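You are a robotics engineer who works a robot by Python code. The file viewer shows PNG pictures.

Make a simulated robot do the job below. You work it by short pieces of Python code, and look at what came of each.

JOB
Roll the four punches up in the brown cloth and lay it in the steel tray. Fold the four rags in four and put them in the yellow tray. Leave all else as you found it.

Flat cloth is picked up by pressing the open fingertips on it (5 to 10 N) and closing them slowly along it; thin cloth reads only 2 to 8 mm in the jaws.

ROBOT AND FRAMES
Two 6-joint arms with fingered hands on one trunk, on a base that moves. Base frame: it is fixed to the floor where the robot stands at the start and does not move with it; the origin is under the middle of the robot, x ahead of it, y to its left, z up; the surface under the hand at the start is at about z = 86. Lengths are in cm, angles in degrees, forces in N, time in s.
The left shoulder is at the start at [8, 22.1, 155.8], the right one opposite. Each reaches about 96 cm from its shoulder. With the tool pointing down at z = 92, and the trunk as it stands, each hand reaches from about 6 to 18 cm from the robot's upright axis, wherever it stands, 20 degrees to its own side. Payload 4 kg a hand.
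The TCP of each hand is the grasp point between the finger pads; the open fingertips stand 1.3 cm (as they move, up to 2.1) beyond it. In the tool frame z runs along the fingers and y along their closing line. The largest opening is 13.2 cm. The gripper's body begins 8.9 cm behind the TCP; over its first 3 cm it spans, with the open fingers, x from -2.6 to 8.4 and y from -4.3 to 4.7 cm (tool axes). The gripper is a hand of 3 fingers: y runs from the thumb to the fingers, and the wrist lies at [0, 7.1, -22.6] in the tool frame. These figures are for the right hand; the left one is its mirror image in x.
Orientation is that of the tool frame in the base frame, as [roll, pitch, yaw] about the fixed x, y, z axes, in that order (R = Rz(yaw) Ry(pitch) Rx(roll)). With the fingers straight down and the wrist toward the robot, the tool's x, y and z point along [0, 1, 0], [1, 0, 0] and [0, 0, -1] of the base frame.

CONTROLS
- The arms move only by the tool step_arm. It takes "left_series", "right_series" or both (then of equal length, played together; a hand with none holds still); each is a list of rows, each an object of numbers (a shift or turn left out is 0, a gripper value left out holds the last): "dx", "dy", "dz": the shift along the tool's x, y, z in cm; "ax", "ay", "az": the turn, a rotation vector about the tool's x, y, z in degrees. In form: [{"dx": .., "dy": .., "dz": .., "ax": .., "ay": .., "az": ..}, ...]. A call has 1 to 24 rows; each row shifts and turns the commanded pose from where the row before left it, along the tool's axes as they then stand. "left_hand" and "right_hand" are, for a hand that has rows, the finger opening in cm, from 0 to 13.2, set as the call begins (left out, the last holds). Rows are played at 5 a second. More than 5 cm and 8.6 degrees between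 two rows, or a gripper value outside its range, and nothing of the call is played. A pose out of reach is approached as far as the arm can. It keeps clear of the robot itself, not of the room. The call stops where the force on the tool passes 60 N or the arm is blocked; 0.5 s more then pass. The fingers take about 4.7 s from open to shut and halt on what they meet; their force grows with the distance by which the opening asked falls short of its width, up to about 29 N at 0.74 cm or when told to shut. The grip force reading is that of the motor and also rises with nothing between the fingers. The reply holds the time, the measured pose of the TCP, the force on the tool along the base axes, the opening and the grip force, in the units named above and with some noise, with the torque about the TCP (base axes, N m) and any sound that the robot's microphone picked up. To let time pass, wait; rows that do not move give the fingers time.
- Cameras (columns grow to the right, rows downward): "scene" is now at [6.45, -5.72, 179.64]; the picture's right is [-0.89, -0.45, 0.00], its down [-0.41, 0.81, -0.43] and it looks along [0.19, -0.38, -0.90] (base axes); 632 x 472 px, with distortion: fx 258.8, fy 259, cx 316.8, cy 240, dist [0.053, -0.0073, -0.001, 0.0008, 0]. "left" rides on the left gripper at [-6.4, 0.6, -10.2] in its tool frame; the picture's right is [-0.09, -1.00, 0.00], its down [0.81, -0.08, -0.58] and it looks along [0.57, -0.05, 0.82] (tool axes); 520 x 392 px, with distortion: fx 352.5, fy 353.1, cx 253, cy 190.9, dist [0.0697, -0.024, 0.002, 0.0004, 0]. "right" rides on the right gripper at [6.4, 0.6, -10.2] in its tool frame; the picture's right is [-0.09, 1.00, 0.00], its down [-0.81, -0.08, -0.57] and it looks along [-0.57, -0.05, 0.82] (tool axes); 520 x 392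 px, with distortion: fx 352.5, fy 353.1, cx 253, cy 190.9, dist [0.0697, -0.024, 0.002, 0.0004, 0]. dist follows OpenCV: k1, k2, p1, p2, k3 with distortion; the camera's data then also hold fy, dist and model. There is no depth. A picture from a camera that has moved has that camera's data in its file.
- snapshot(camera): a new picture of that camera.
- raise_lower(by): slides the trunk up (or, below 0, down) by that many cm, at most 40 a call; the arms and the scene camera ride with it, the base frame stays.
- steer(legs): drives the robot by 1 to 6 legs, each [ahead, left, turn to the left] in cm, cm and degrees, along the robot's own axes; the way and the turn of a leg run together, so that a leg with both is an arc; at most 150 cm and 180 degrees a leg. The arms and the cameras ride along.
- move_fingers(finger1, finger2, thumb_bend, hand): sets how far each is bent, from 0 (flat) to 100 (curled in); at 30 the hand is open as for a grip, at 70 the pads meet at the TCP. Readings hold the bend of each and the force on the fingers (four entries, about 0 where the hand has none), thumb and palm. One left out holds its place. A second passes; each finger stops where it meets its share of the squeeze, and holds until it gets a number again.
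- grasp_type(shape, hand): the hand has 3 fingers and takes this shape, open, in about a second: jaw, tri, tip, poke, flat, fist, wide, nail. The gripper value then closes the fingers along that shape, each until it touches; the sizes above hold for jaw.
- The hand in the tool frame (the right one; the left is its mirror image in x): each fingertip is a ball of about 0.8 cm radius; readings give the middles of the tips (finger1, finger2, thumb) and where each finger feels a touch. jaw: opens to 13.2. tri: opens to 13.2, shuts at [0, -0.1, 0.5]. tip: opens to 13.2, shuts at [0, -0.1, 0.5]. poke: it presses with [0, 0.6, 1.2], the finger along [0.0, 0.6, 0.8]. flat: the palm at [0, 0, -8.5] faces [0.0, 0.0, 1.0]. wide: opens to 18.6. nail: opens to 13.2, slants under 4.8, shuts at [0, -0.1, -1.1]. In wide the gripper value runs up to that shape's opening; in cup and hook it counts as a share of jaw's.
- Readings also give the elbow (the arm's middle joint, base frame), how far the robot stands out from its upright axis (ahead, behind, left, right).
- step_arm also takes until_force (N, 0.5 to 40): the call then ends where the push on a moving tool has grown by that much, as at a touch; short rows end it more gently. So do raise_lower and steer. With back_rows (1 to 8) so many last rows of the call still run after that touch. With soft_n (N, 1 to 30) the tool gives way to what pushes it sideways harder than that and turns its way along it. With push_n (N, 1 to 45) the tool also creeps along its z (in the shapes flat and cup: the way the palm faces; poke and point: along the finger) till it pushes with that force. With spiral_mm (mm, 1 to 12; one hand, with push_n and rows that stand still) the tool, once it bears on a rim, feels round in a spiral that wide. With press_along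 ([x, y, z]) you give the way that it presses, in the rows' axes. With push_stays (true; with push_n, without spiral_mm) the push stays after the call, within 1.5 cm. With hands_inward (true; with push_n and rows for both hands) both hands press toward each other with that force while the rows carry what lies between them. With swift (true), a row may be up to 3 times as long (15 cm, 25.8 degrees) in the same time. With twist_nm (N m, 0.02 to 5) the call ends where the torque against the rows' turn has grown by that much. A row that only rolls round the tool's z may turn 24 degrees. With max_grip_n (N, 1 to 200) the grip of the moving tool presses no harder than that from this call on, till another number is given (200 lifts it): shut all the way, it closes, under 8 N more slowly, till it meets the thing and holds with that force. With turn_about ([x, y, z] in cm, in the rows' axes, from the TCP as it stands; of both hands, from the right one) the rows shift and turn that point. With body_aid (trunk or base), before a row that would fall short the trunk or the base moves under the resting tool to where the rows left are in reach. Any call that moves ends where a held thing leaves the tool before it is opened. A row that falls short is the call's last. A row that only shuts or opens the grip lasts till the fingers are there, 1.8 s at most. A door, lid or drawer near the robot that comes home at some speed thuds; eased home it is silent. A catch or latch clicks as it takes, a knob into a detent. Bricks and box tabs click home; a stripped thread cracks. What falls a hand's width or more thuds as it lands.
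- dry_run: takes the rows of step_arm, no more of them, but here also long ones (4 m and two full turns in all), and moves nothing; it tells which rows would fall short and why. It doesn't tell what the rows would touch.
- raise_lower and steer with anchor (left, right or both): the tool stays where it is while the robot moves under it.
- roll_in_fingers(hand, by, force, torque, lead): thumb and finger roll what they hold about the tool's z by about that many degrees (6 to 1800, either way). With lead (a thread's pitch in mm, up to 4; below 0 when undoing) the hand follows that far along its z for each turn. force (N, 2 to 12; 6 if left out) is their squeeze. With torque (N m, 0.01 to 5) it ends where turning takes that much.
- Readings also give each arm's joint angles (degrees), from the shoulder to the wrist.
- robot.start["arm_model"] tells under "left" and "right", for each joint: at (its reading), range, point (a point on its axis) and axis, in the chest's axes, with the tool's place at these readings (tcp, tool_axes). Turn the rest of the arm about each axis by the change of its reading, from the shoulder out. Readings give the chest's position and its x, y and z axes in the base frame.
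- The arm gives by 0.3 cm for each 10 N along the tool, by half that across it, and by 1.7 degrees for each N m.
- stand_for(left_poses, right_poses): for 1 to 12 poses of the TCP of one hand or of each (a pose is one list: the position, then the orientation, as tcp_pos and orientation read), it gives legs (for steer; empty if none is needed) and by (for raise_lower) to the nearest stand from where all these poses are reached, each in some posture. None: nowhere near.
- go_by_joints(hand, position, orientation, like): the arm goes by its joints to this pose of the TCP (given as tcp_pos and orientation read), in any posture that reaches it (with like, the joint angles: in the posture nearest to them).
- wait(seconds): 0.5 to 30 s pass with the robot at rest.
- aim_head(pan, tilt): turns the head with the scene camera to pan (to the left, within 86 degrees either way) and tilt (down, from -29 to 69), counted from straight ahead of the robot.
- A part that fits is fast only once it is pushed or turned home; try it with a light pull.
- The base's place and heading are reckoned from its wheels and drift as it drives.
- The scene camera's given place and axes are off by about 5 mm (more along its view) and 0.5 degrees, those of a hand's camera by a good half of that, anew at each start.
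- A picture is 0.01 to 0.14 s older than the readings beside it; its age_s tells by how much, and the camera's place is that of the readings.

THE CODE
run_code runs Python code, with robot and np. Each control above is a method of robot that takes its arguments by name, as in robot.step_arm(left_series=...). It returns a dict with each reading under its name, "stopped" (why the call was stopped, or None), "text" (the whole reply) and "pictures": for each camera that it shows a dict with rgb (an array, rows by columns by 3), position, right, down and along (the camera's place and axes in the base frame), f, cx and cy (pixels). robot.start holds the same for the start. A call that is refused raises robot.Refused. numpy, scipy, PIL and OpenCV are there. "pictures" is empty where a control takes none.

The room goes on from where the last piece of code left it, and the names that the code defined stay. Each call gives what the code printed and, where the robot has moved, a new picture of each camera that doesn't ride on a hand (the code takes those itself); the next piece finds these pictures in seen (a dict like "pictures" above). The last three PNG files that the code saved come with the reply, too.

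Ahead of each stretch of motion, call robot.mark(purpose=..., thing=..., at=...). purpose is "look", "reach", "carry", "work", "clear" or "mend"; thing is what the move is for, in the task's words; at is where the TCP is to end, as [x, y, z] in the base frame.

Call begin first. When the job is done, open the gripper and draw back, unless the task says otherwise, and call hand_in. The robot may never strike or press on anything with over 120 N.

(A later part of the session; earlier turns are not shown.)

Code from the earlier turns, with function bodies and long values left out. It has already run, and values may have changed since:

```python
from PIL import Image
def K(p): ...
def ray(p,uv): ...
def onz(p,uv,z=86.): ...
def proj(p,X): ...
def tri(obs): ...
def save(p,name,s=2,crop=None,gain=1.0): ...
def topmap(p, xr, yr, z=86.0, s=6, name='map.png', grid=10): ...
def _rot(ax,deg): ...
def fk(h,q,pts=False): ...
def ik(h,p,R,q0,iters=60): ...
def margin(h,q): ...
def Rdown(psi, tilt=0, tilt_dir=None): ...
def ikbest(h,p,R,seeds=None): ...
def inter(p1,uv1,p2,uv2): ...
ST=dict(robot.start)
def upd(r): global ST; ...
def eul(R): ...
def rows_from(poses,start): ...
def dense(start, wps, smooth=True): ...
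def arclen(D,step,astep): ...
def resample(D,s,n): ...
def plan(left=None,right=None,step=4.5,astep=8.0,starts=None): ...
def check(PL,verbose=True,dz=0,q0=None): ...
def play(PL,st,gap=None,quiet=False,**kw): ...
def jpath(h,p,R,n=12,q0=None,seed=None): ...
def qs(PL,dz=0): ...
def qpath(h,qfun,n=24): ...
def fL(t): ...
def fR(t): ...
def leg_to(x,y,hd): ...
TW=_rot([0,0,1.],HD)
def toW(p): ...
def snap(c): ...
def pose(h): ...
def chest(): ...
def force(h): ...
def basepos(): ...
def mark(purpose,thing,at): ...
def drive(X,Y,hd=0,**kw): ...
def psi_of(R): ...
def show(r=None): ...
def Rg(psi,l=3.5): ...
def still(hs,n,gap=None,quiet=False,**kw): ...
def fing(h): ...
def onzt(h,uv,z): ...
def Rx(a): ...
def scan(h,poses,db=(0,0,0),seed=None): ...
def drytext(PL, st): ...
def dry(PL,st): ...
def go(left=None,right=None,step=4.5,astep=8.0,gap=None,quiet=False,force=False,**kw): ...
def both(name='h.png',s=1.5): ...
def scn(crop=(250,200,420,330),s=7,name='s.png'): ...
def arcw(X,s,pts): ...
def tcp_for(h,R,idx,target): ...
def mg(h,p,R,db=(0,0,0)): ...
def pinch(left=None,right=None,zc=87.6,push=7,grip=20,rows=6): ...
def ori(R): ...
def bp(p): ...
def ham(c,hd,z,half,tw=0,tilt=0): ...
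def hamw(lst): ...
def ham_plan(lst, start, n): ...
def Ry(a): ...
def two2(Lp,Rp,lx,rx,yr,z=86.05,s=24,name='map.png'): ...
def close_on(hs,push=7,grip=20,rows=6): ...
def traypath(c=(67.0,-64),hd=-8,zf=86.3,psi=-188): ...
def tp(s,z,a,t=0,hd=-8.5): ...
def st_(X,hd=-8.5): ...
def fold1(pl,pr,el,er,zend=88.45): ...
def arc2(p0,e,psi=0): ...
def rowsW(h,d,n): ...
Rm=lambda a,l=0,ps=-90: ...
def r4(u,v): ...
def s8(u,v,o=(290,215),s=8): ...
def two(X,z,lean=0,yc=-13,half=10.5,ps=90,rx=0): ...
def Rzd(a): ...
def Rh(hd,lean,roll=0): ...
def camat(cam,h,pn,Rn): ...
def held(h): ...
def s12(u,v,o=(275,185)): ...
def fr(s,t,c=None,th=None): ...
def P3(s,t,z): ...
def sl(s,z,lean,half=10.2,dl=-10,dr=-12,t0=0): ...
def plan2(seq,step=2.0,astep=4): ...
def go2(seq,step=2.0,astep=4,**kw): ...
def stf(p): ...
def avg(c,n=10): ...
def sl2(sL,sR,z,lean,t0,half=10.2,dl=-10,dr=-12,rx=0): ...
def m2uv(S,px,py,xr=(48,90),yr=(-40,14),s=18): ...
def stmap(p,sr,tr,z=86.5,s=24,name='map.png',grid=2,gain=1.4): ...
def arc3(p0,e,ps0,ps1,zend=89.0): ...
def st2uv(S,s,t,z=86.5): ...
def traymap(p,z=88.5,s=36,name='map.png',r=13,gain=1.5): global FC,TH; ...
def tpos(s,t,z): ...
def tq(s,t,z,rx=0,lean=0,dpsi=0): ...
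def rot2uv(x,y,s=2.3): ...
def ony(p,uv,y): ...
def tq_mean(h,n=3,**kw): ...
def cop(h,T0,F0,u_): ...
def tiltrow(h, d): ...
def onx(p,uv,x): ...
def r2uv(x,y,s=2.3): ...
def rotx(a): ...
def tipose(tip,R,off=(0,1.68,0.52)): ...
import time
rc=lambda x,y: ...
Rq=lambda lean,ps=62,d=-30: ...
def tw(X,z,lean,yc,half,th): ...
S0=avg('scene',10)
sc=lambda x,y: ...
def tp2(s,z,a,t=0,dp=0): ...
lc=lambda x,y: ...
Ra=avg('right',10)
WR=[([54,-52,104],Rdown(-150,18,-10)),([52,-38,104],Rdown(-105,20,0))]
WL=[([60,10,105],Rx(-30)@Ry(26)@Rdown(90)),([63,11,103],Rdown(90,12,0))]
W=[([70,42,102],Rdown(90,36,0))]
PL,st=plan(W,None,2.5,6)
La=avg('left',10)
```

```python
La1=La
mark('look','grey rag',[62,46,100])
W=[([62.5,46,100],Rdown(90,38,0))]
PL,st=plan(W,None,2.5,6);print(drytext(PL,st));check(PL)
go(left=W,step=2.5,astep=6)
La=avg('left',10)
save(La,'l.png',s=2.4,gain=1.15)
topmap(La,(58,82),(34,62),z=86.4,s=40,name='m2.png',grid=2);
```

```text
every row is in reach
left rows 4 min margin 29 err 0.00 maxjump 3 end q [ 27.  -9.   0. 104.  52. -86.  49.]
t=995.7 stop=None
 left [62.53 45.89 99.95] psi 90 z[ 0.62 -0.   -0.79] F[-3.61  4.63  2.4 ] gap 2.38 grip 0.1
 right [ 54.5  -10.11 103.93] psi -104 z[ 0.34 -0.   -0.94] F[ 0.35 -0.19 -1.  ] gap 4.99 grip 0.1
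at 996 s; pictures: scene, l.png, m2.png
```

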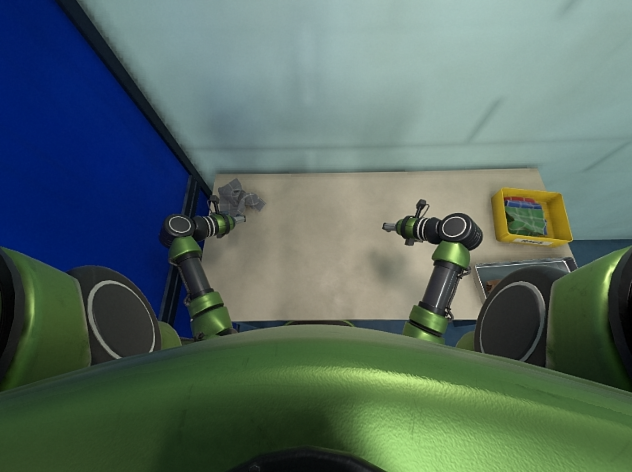

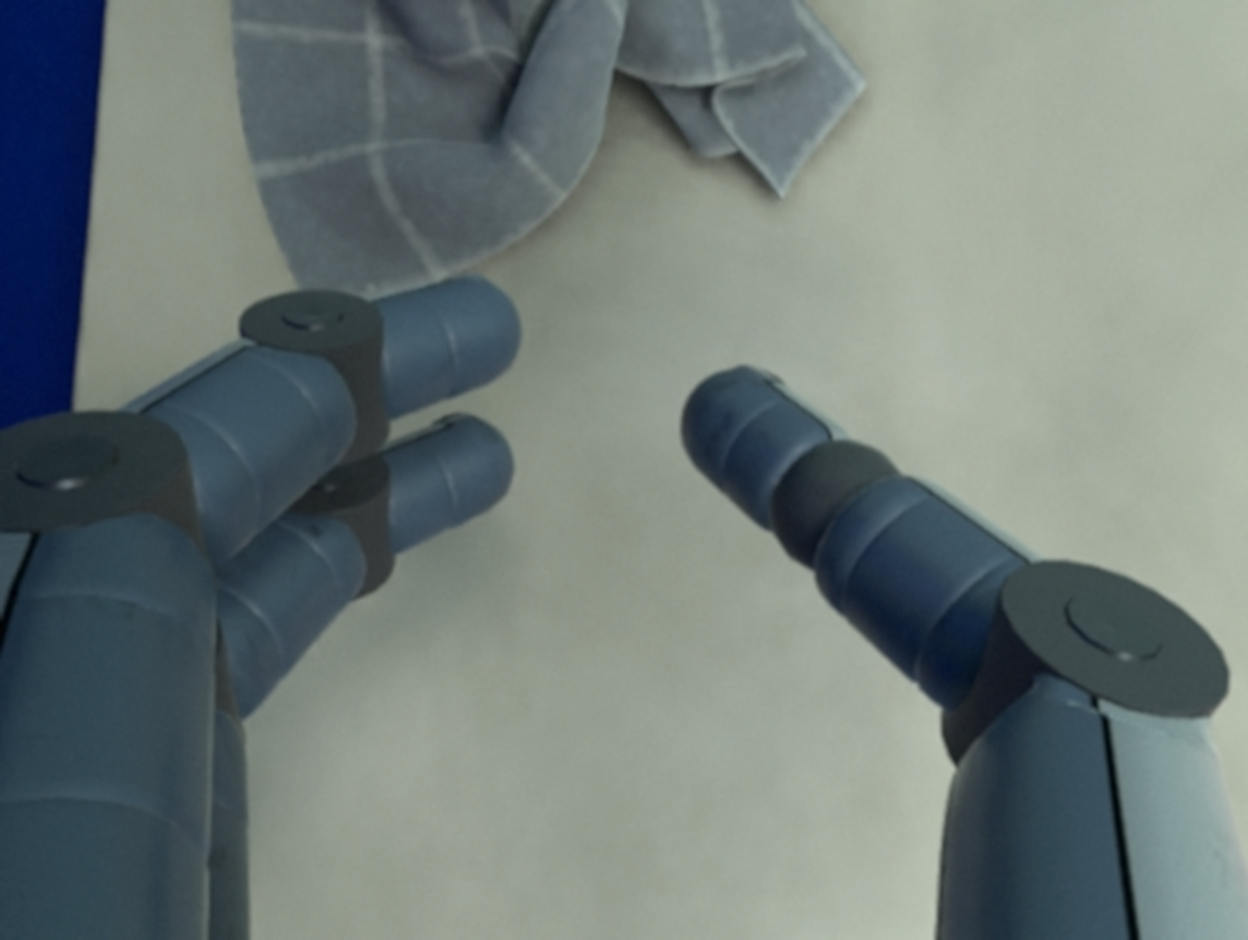

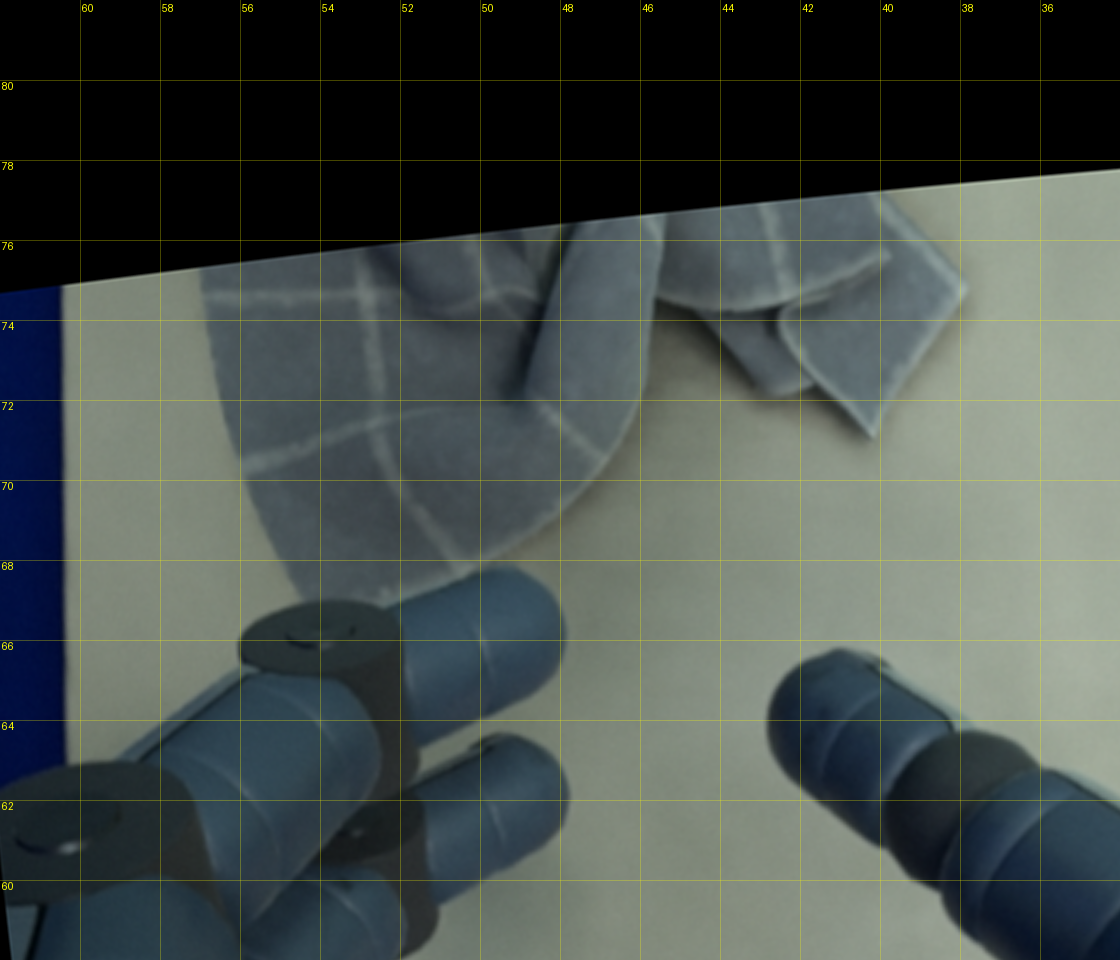

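```python
S=avg('scene',10)
save(S,'s.png',s=5,crop=(90,110,300,340),gain=1.6)
save(S0,'s0.png',s=5,crop=(40,110,250,340),gain=1.6)
print(S['position'],S0['position'])
```

```text
[ 20.96  16.01 179.43] [ 18.57 -11.77 179.42]
at 996 s; pictures: s.png, s0.png
```

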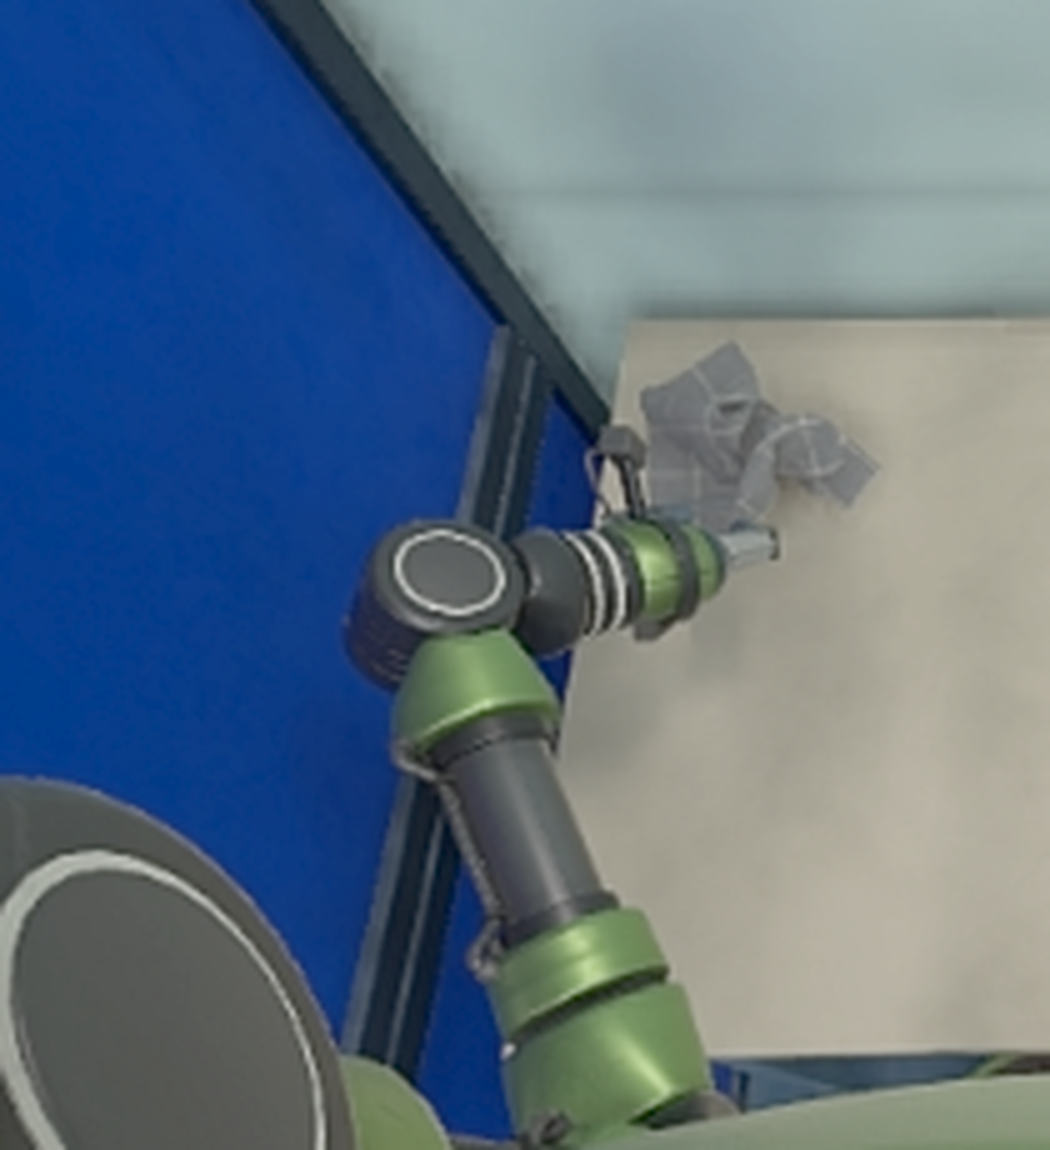

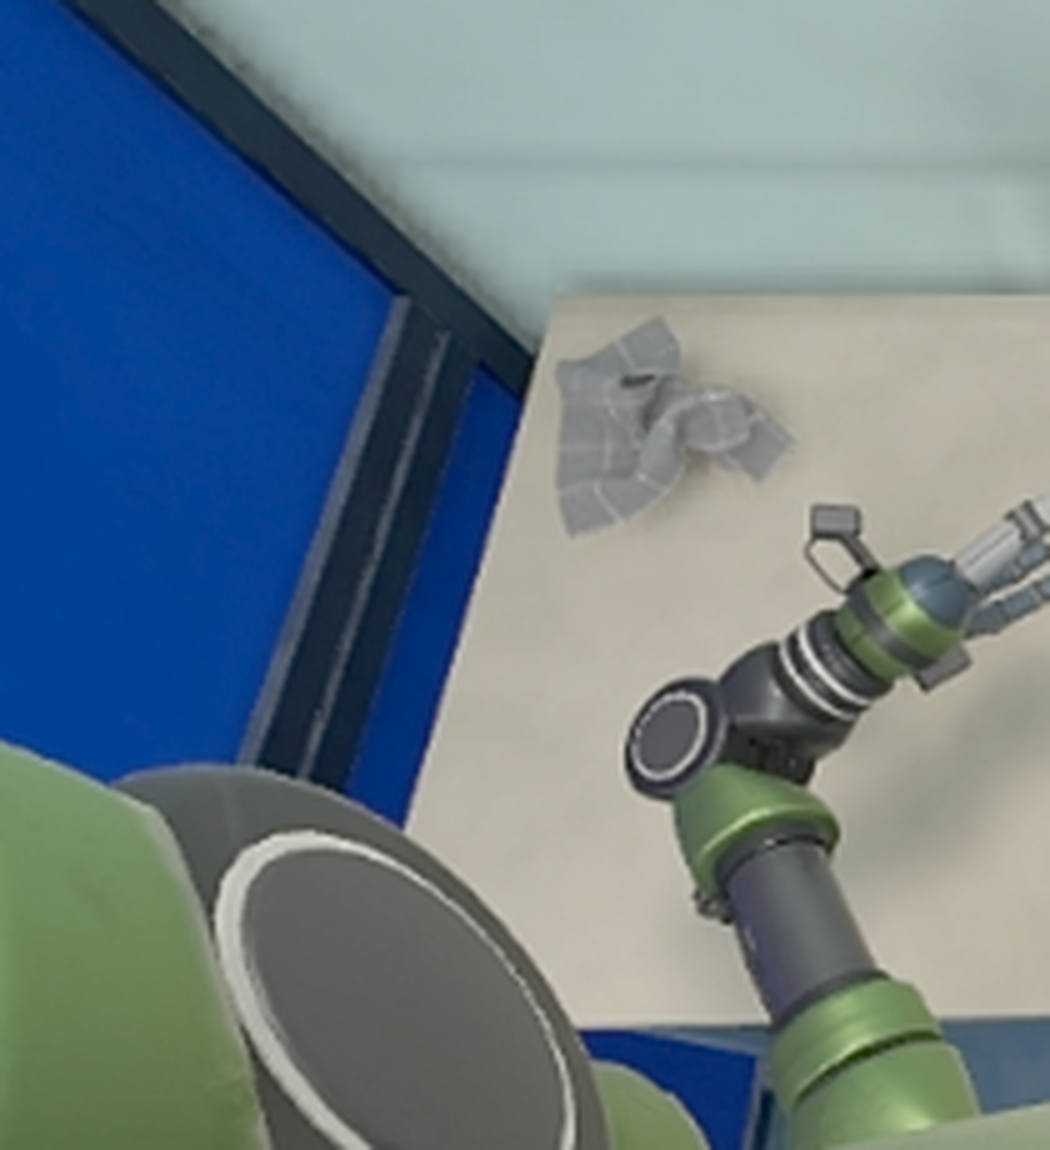

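```python
a=lambda x,y:(90+x/5,110+y/5);b=lambda x,y:(40+x/5,110+y/5)
print('bar top',tri([(S,a(508,328)),(S0,b(408,297))]))
print('bar low',tri([(S,a(552,390)),(S0,b(478,362))]))
print('bench corner',tri([(S,a(632,320)),(S0,b(558,296))]),onz(S,a(632,320)),onz(S0,b(558,296)))
print('post',[np.round(onx(S,a(*q),88),1) for q in [(320,0),(510,260)]])
```

```text
bar top (array([85.05, 67.1 , 90.18]), [0.07744919606767309, 0.07744919606767736])
bar low (array([84.84, 67.16, 81.56]), [0.06910299343347483, 0.0691029934334557])
bench corner (array([90.03, 59.97, 84.31]), [0.10983486560213238, 0.1098348656021638]) [88.93 59.21 86.  ] [88.62 58.65 86.  ]
post [array([ 88. ,  65.9, 118.7]), array([88. , 65.4, 94.8])]
at 996 s; pictures: none, as the robot has not moved
```

```python
mark('reach','grey rag corner',[67.6,51.5,92])
W=[([65.5,49,96],Rdown(102,16,0)),([67.6,51.3,92],Rdown(113))]
PL,st=plan(W,None,2.0,6);print(drytext(PL,st));check(PL)
go(left=W,step=2.0,astep=6,gap={'left':2.1})
La=avg('left',8);S=avg('scene',6)
save(La,'l.png',s=2,gain=1.15)
topmap(La,(60,76),(44,60),z=86.2,s=55,name='m2.png',grid=2);
print(TW.T@np.array(ST['left_elbow']))
```

```text
every row is in reach
left rows 8 min margin 25 err 0.00 maxjump 7 end q [ 23.  19.   0.  66.  40. -86.  86.]
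t=998.0 stop=None
 left [67.54 51.44 92.  ] psi 113 z[ 0.  0. -1.] F[-0.73  0.75  0.5 ] gap 2.09 grip 0.0
 right [ 54.49 -10.07 103.95] psi -104 z[ 0.34 -0.   -0.94] F[ 0.43 -0.47 -1.2 ] gap 4.99 grip 0.0
[ 33.7   44.09 121.4 ]
at 998 s; pictures: scene, l.png, m2.png
```

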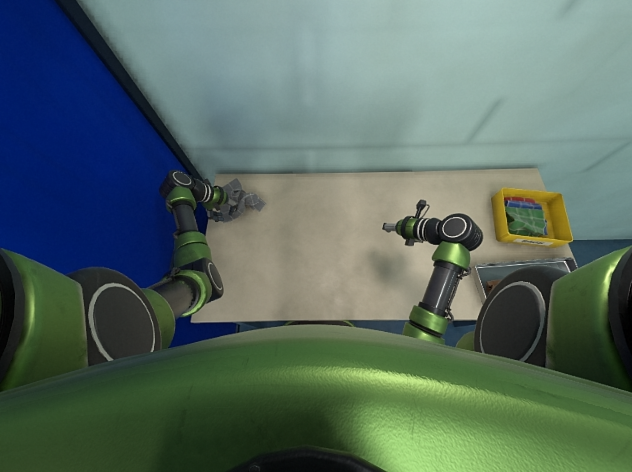

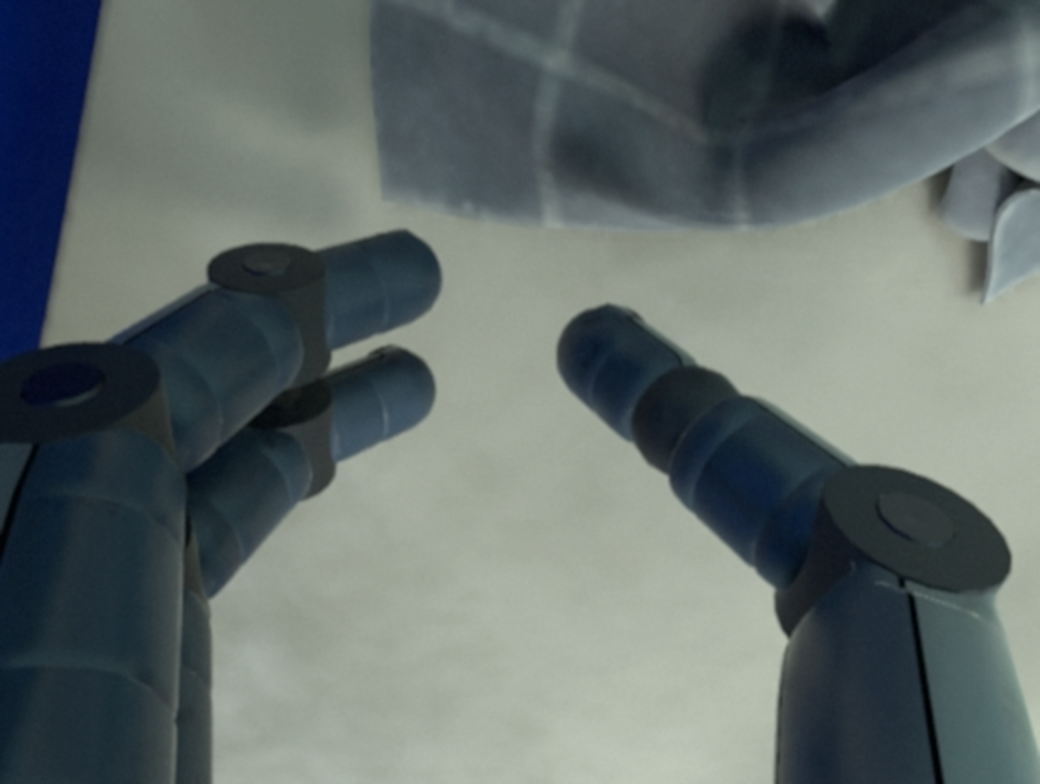

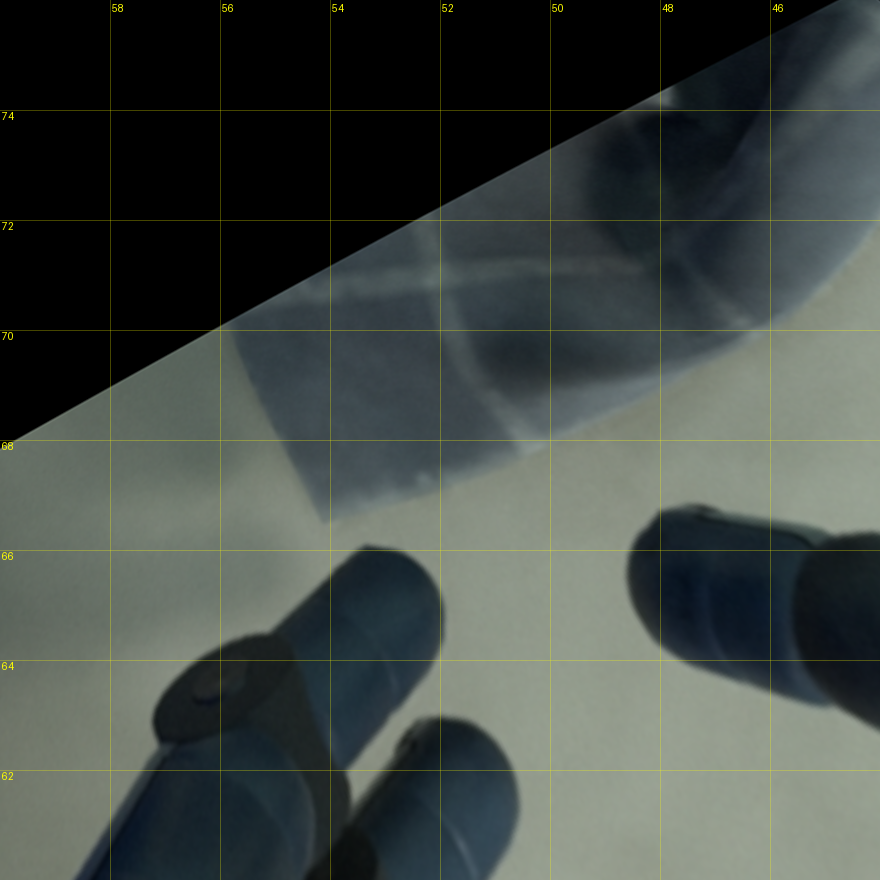

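```python
mark('reach','grey rag corner',[68.86,52.55,87.6])
pinch(left=([68.86,52.55],Rdown(112)))
print(held('left'))
mark('work','grey rag',[68,50.5,93.5])
go(left=[([68.8,52.2,90],Rdown(111)),([68.2,50.5,93.5],Rdown(108,4,0))],step=1.4)
print(held('left'));fing('left')
La=avg('left',3);save(La,'l.png',s=2,gain=1.2)
```

```text
pressed {'left': (array([68.93, 52.53, 87.36]), array([0.37, 0.25, 5.5 ]))}
t=1005.5 stop=None
 left [68.94 52.52 87.16] psi 112 z[ 0.  0. -1.] F[-0.06  0.72  4.8 ] gap 0.93 grip 19.3
 right [ 54.49 -10.09 103.95] psi -104 z[ 0.34 -0.   -0.94] F[-0.01 -0.22 -0.8 ] gap 4.99 grip 0.0
1.18
t=1007.1 stop=None
 left [68.13 50.48 93.32] psi 108 z[ 0.07 -0.   -1.  ] F[-0.5   0.96  0.3 ] gap 0.87 grip 20.6
 right [ 54.5  -10.09 103.94] psi -104 z[ 0.34 -0.   -0.94] F[ 0.31 -0.06 -0.8 ] gap 4.99 grip 0.1
1.1
left forces [0.0, 0.1, 0.0, 0.0, 0.0, 0.0] tips [[-1.25, 0.67, 0.17], [1.18, 0.61, 0.21], [0.04, -0.46, 0.03]] bend [71.0, 72.0, 69.0] touch [None, [0.99, 0.12, 1.17], None]
at 1007 s; pictures: scene, l.png
```

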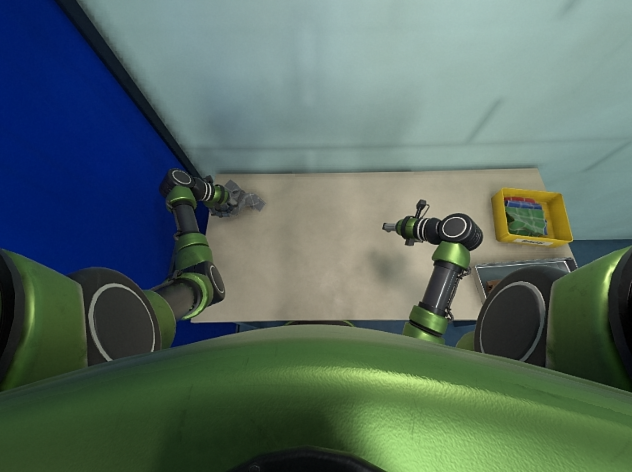

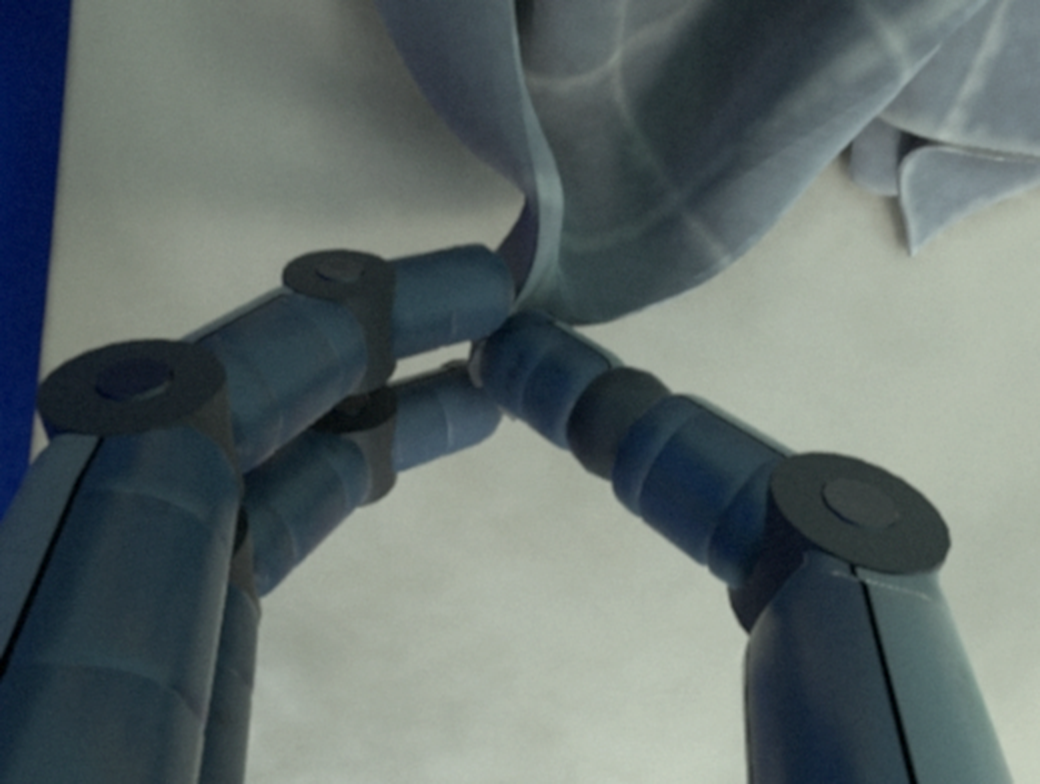

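```python
mark('work','grey rag',[61,23,122.5])
WL=[([68.5,47,102],Rdown(104,12,0)),([67,41,112],Rdown(100,22,0)),([64,32,120.5],Rdown(95,28,-4)),([61,23,122.5],Rdown(90,29,-8))]
WR=[([56,-8,105],Rx(35)@Ry(32)@Rdown(-97)),([58,-6,107],Rx(70)@Ry(44)@Rdown(-90))]
PL,st=plan(WL,WR,2.0,5);print(drytext(PL,st));check(PL)
go(left=WL,right=WR,step=2.0,astep=5,gap={'right':12})
print(held('left'))
time.sleep(2)
La=avg('left',6);S=avg('scene',10);Ra=avg('right',6)
Image.fromarray(np.rot90(Ra['rgb'],-1)).resize((int(392*2.3),int(520*2.3)),Image.LANCZOS).save('r.png')
save(La,'l.png',s=2,gain=1.15)
uvS=proj(S,[[61,23,105]])[0];x0,y0=int(uvS[0])-45,int(uvS[1])-45
save(S,'s.png',s=9,crop=(x0,y0,x0+90,y0+90),gain=1.2)
```

```text
every row is in reach
left rows 22 min margin 12 err 0.00 maxjump 5 end q [-12.   3.   0. 135.  37. -98. 111.]
right rows 22 min margin 15 err 0.00 maxjump 3 end q [ 38. -11.   0.  86. 113. -98.  62.]
t=1013.4 stop=None
 left [ 60.93  23.13 122.57] psi 89 z[ 0.48 -0.07 -0.87] F[-2.37  3.14  1.2 ] gap 0.41 grip 19.9
 right [ 58.    -6.01 107.04] psi -90 z[ 0.7   0.67 -0.25] F[ 0.42  1.37 -1.7 ] gap 12.04 grip 0.0
1.1
at 1015 s; pictures: scene, r.png, l.png, s.png
```

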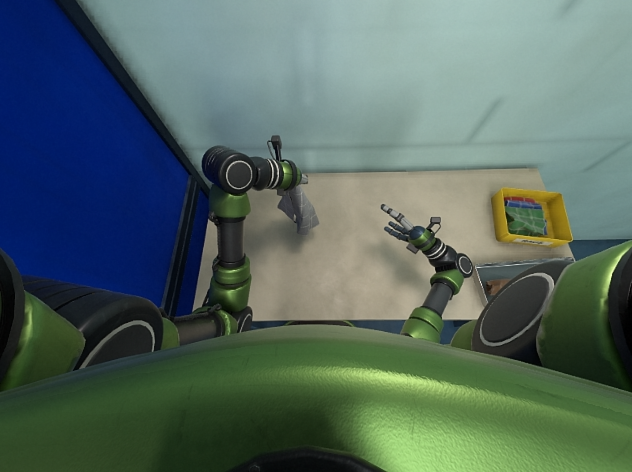

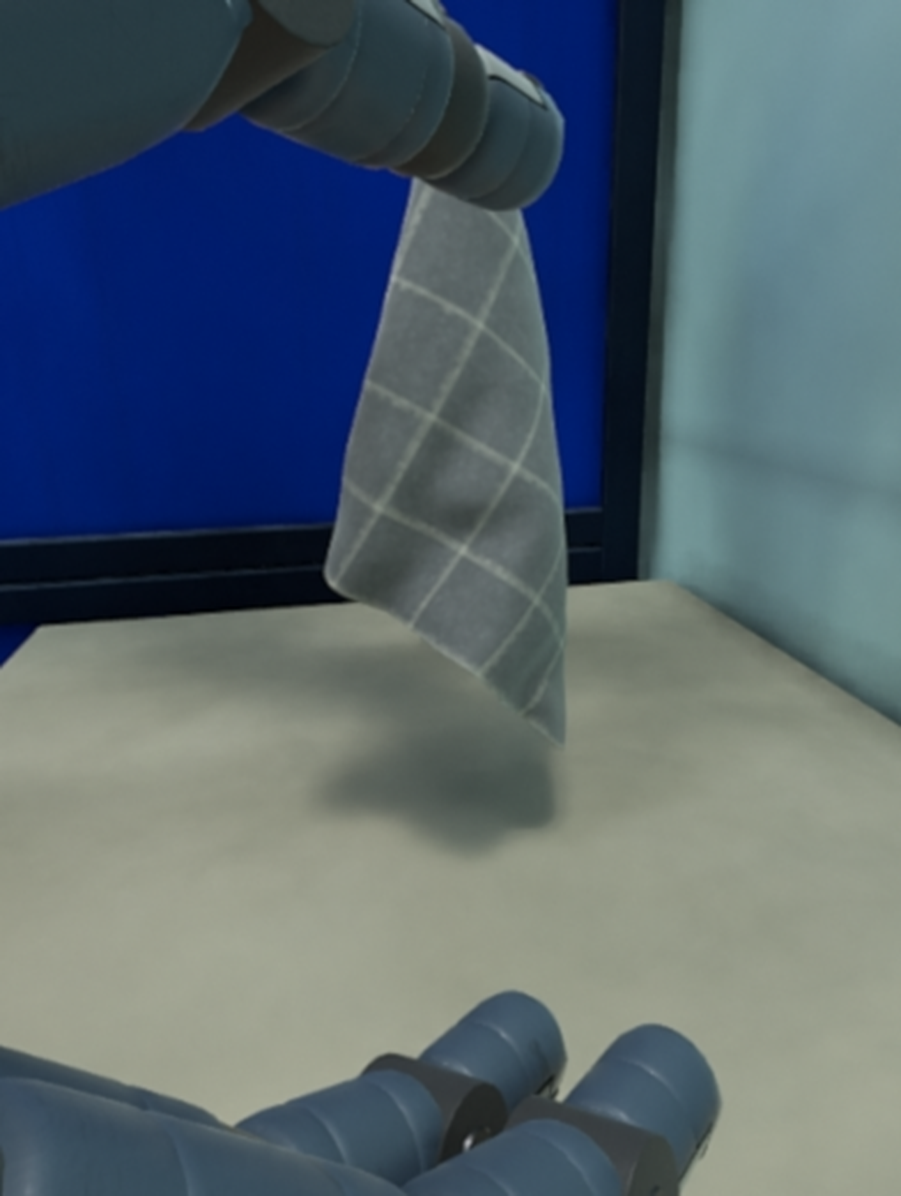

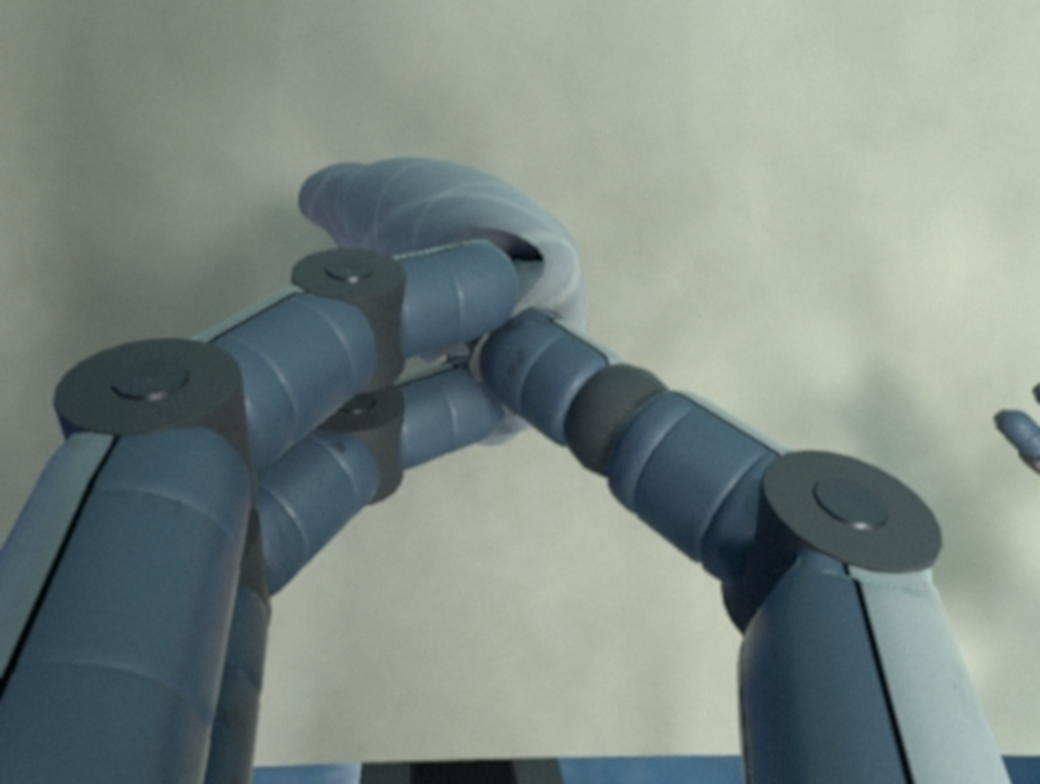

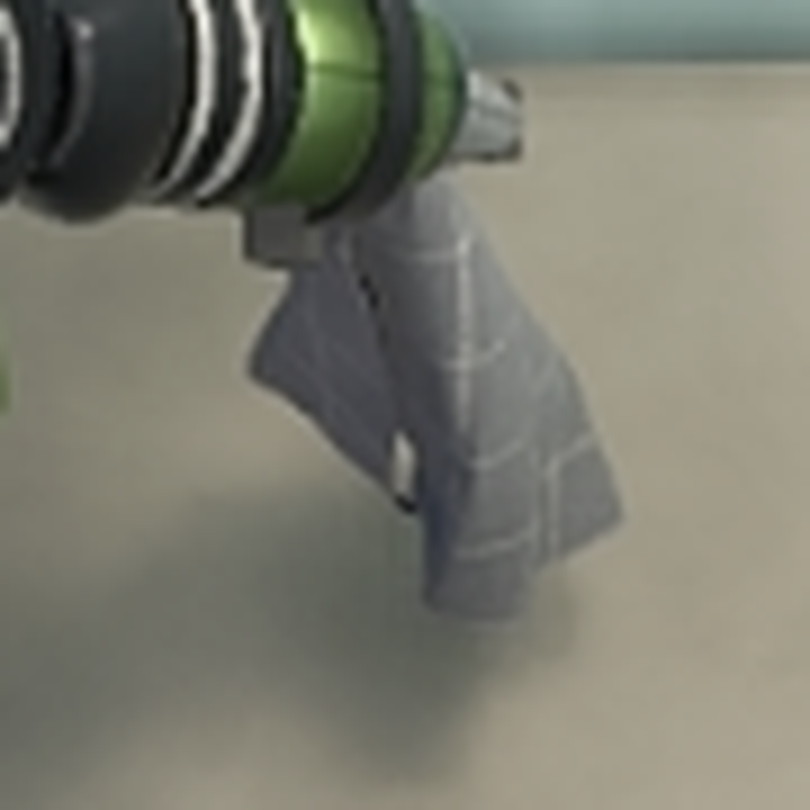

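```python
La=avg('left',8);S=avg('scene',16);Ra=avg('right',10)
sc=lambda x,y:(x0+x/9,y0+y/9)
def T(n,a,b):
    X,e=tri([(Ra,r2uv(*a)),(S,sc(*b))]);print(n,np.round(X,1),np.round(e,2))
T('D',(565,745),(622,520))
T('L1end',(335,590),(510,618))
T('L2end',(412,626),(535,575))
T('L1x5',(381,510),(500,545))
for z in (98,100,102): print(z,'B',np.round(onz(S,sc(427,603),z),1),'C?',np.round(onz(S,sc(412,512),z),1),'bulge',np.round(onz(S,sc(248,370),z-4),1),np.round(onz(La,(150,98),z-4),1))
save(S,'s.png',s=14,crop=(x0+20,y0+15,x0+80,y0+75),gain=1.2)
save(La,'l.png',s=5,crop=(130,60,320,240),gain=1.2)
Image.fromarray(np.rot90(Ra['rgb'],-1)).crop((120,60,300,360)).resize((720,1200),Image.LANCZOS).save('r.png')
```

```text
D [64.3 15.1 91.9] [1.42 1.42]
L1end [55.5 19.5 99.3] [0.26 0.26]
L2end [58.6 18.7 97.3] [0.67 0.67]
L1x5 [ 57.4  19.7 102.7] [0.73 0.73]
98 B [56.4 22.7 98. ] C? [60.2 23.4 98. ] bulge [68.6 30.8 94. ] [66.7 31.4 94. ]
100 B [ 55.5  22.5 100. ] C? [ 59.2  23.2 100. ] bulge [67.5 30.4 96. ] [66.4 31.  96. ]
102 B [ 54.6  22.4 102. ] C? [ 58.3  23.  102. ] bulge [66.4 30.1 98. ] [66.2 30.7 98. ]
at 1015 s; pictures: s.png, l.png, r.png
```

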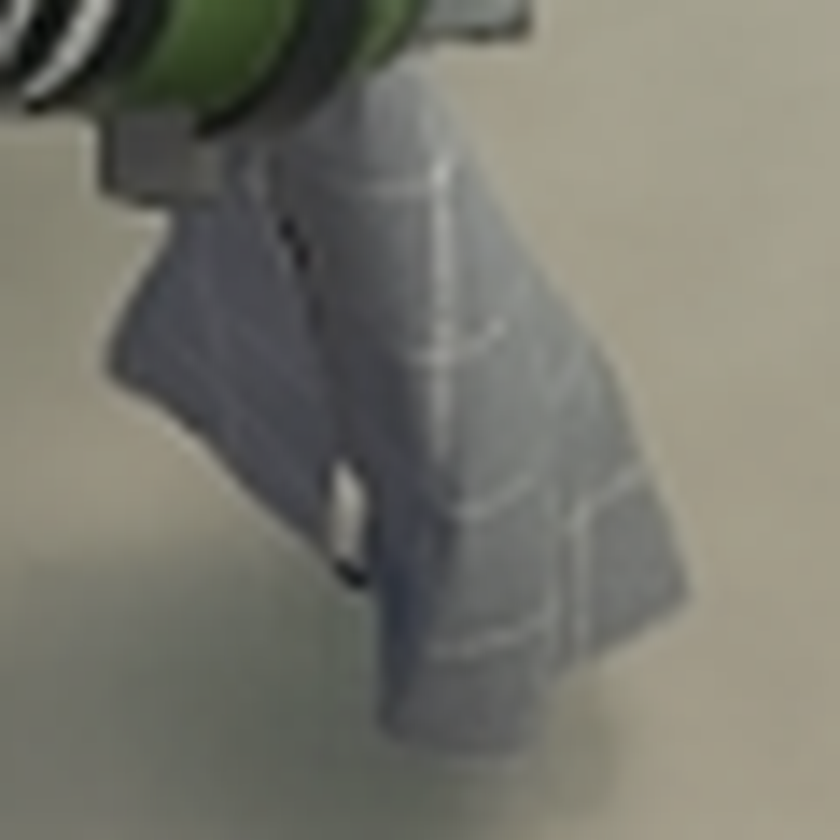

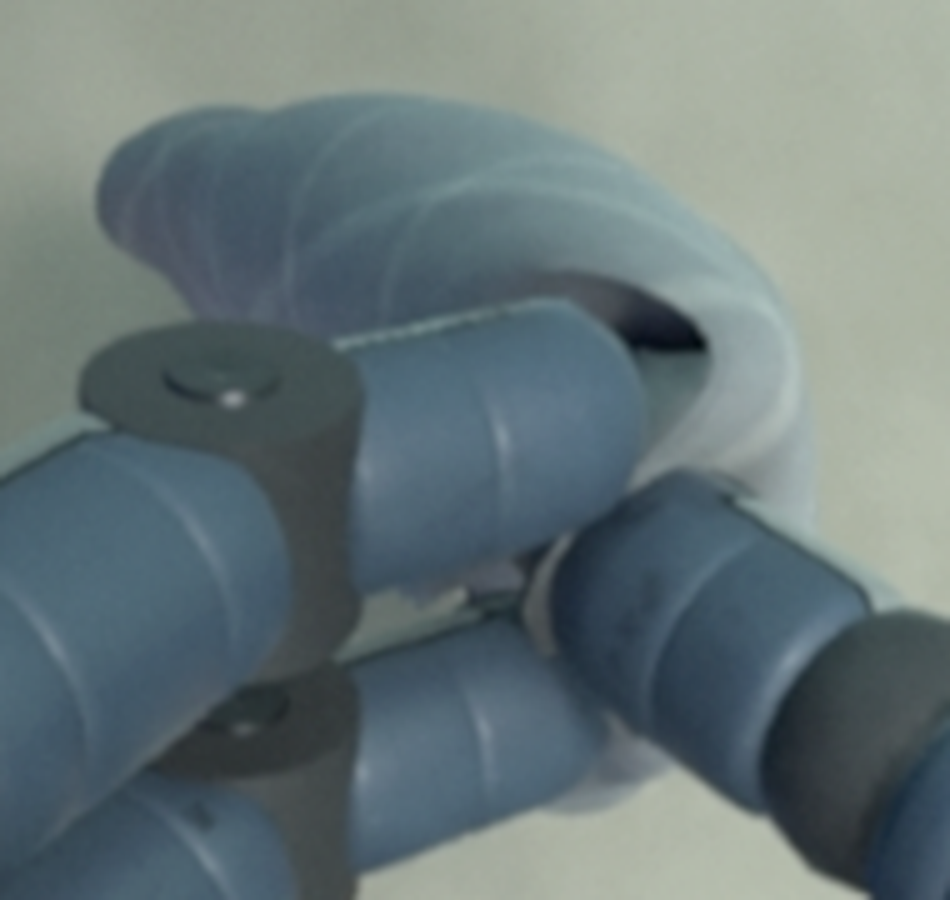

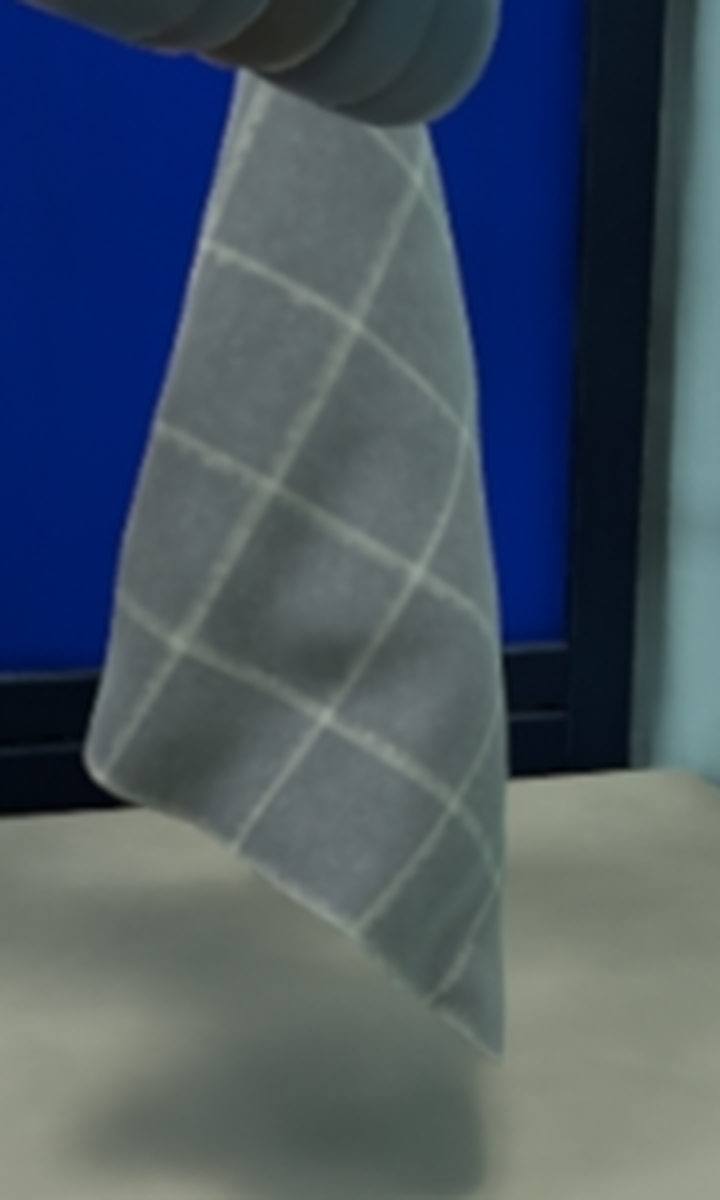

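```python
mark('work','grey rag',[65,24,110.8])
Rq=lambda lean,ps=90,d=-8:Rdown(ps,lean,d)
W=[([55.5,26,122.5],Rq(32)),([50.5,28,121.5],Rq(35)),([52,27.6,119.5],Rq(32)),([56.5,26.4,117],Rq(27)),([61,25.2,114],Rq(21)),([65,24,110.8],Rq(16))]
PL,st=plan(W,None,1.3,3.5);print(drytext(PL,st));check(PL)
go(left=W,step=1.3,astep=3.5)
print(held('left'))
La=avg('left',4);S=avg('scene',8);Ra=avg('right',6)
Image.fromarray(np.rot90(Ra['rgb'],-1)).resize((int(392*2.3),int(520*2.3)),Image.LANCZOS).save('r.png')
save(La,'l.png',s=2,gain=1.15)
topmap(S,(45,85),(0,50),s=20,name='map.png',grid=5);
```

```text
left hand would fall short: row 6, 7, 8, 9 (row 6: joint 3 at its end (1 is at the shoulder); short by 1.1 cm and 1.0 degrees; another posture of the arm reaches the last pose; with body_aid the robot looks for a place from which the rows are in reach)
left rows 24 min margin 0 err 4.76 maxjump 3 end q [ -9.   6.   0. 112.  39. -94. 105.]
left hand would fall short: row 6, 7, 8, 9 (row 6: joint 3 at its end (1 is at the shoulder); short by 1.1 cm and 1.0 degrees; another posture of the arm reaches the last pose; with body_aid the robot looks for a place from which the rows are in reach)
left rows 24 min margin 0 err 4.76 maxjump 3 end q [ -9.   6.   0. 112.  39. -94. 105.]
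Traceback (most recent call last):
  File "code331", line 5, in <module>
    go(left=W,step=1.3,astep=3.5)
    ~~^^^^^^^^^^^^^^^^^^^^^^^^^^^
  File "code42", line 13, in go
    print(t);check(PL);raise RuntimeError('path not reachable')
                       ^^^^^^^^^^^^^^^^^^^^^^^^^^^^^^^^^^^^^^^^
RuntimeError: path not reachable
at 1015 s; pictures: scene
```

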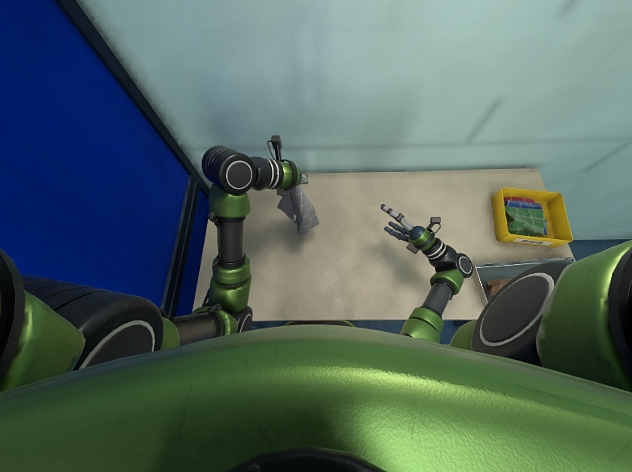

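```python
W=[([57.5,25,121.6],Rq(28)),([56,25.6,120.3],Rq(27)),([58,25.2,118.9],Rq(25)),([62,24.2,116.8],Rq(22)),([66.3,23.1,114],Rq(19)),([70,22.2,110.9],Rq(16))]
mark('work','grey rag',W[-1][0])
PL,st=plan(W,None,1.3,3.5);print(drytext(PL,st));check(PL)
go(left=W,step=1.3,astep=3.5)
print(held('left'))
La=avg('left',4);S=avg('scene',8);Ra=avg('right',6)
Image.fromarray(np.rot90(Ra['rgb'],-1)).resize((int(392*2.3),int(520*2.3)),Image.LANCZOS).save('r.png')
save(La,'l.png',s=2,gain=1.15)
topmap(S,(45,85),(0,50),s=20,name='map.png',grid=5);
```

```text
every row is in reach
left rows 18 min margin 6 err 0.02 maxjump 3 end q [-10.  14.   0. 103.  39. -92. 104.]
t=1018.9 stop=None
 left [ 70.    22.18 111.  ] psi 89 z[ 0.28 -0.04 -0.96] F[-2.41  2.25  1.3 ] gap 0.41 grip 19.6
 right [ 58.02  -6.01 107.03] psi -91 z[ 0.7   0.67 -0.25] F[ 1.14  1.43 -1.7 ] gap 12.04 grip 0.1
1.08
at 1020 s; pictures: scene, r.png, l.png, map.png
```

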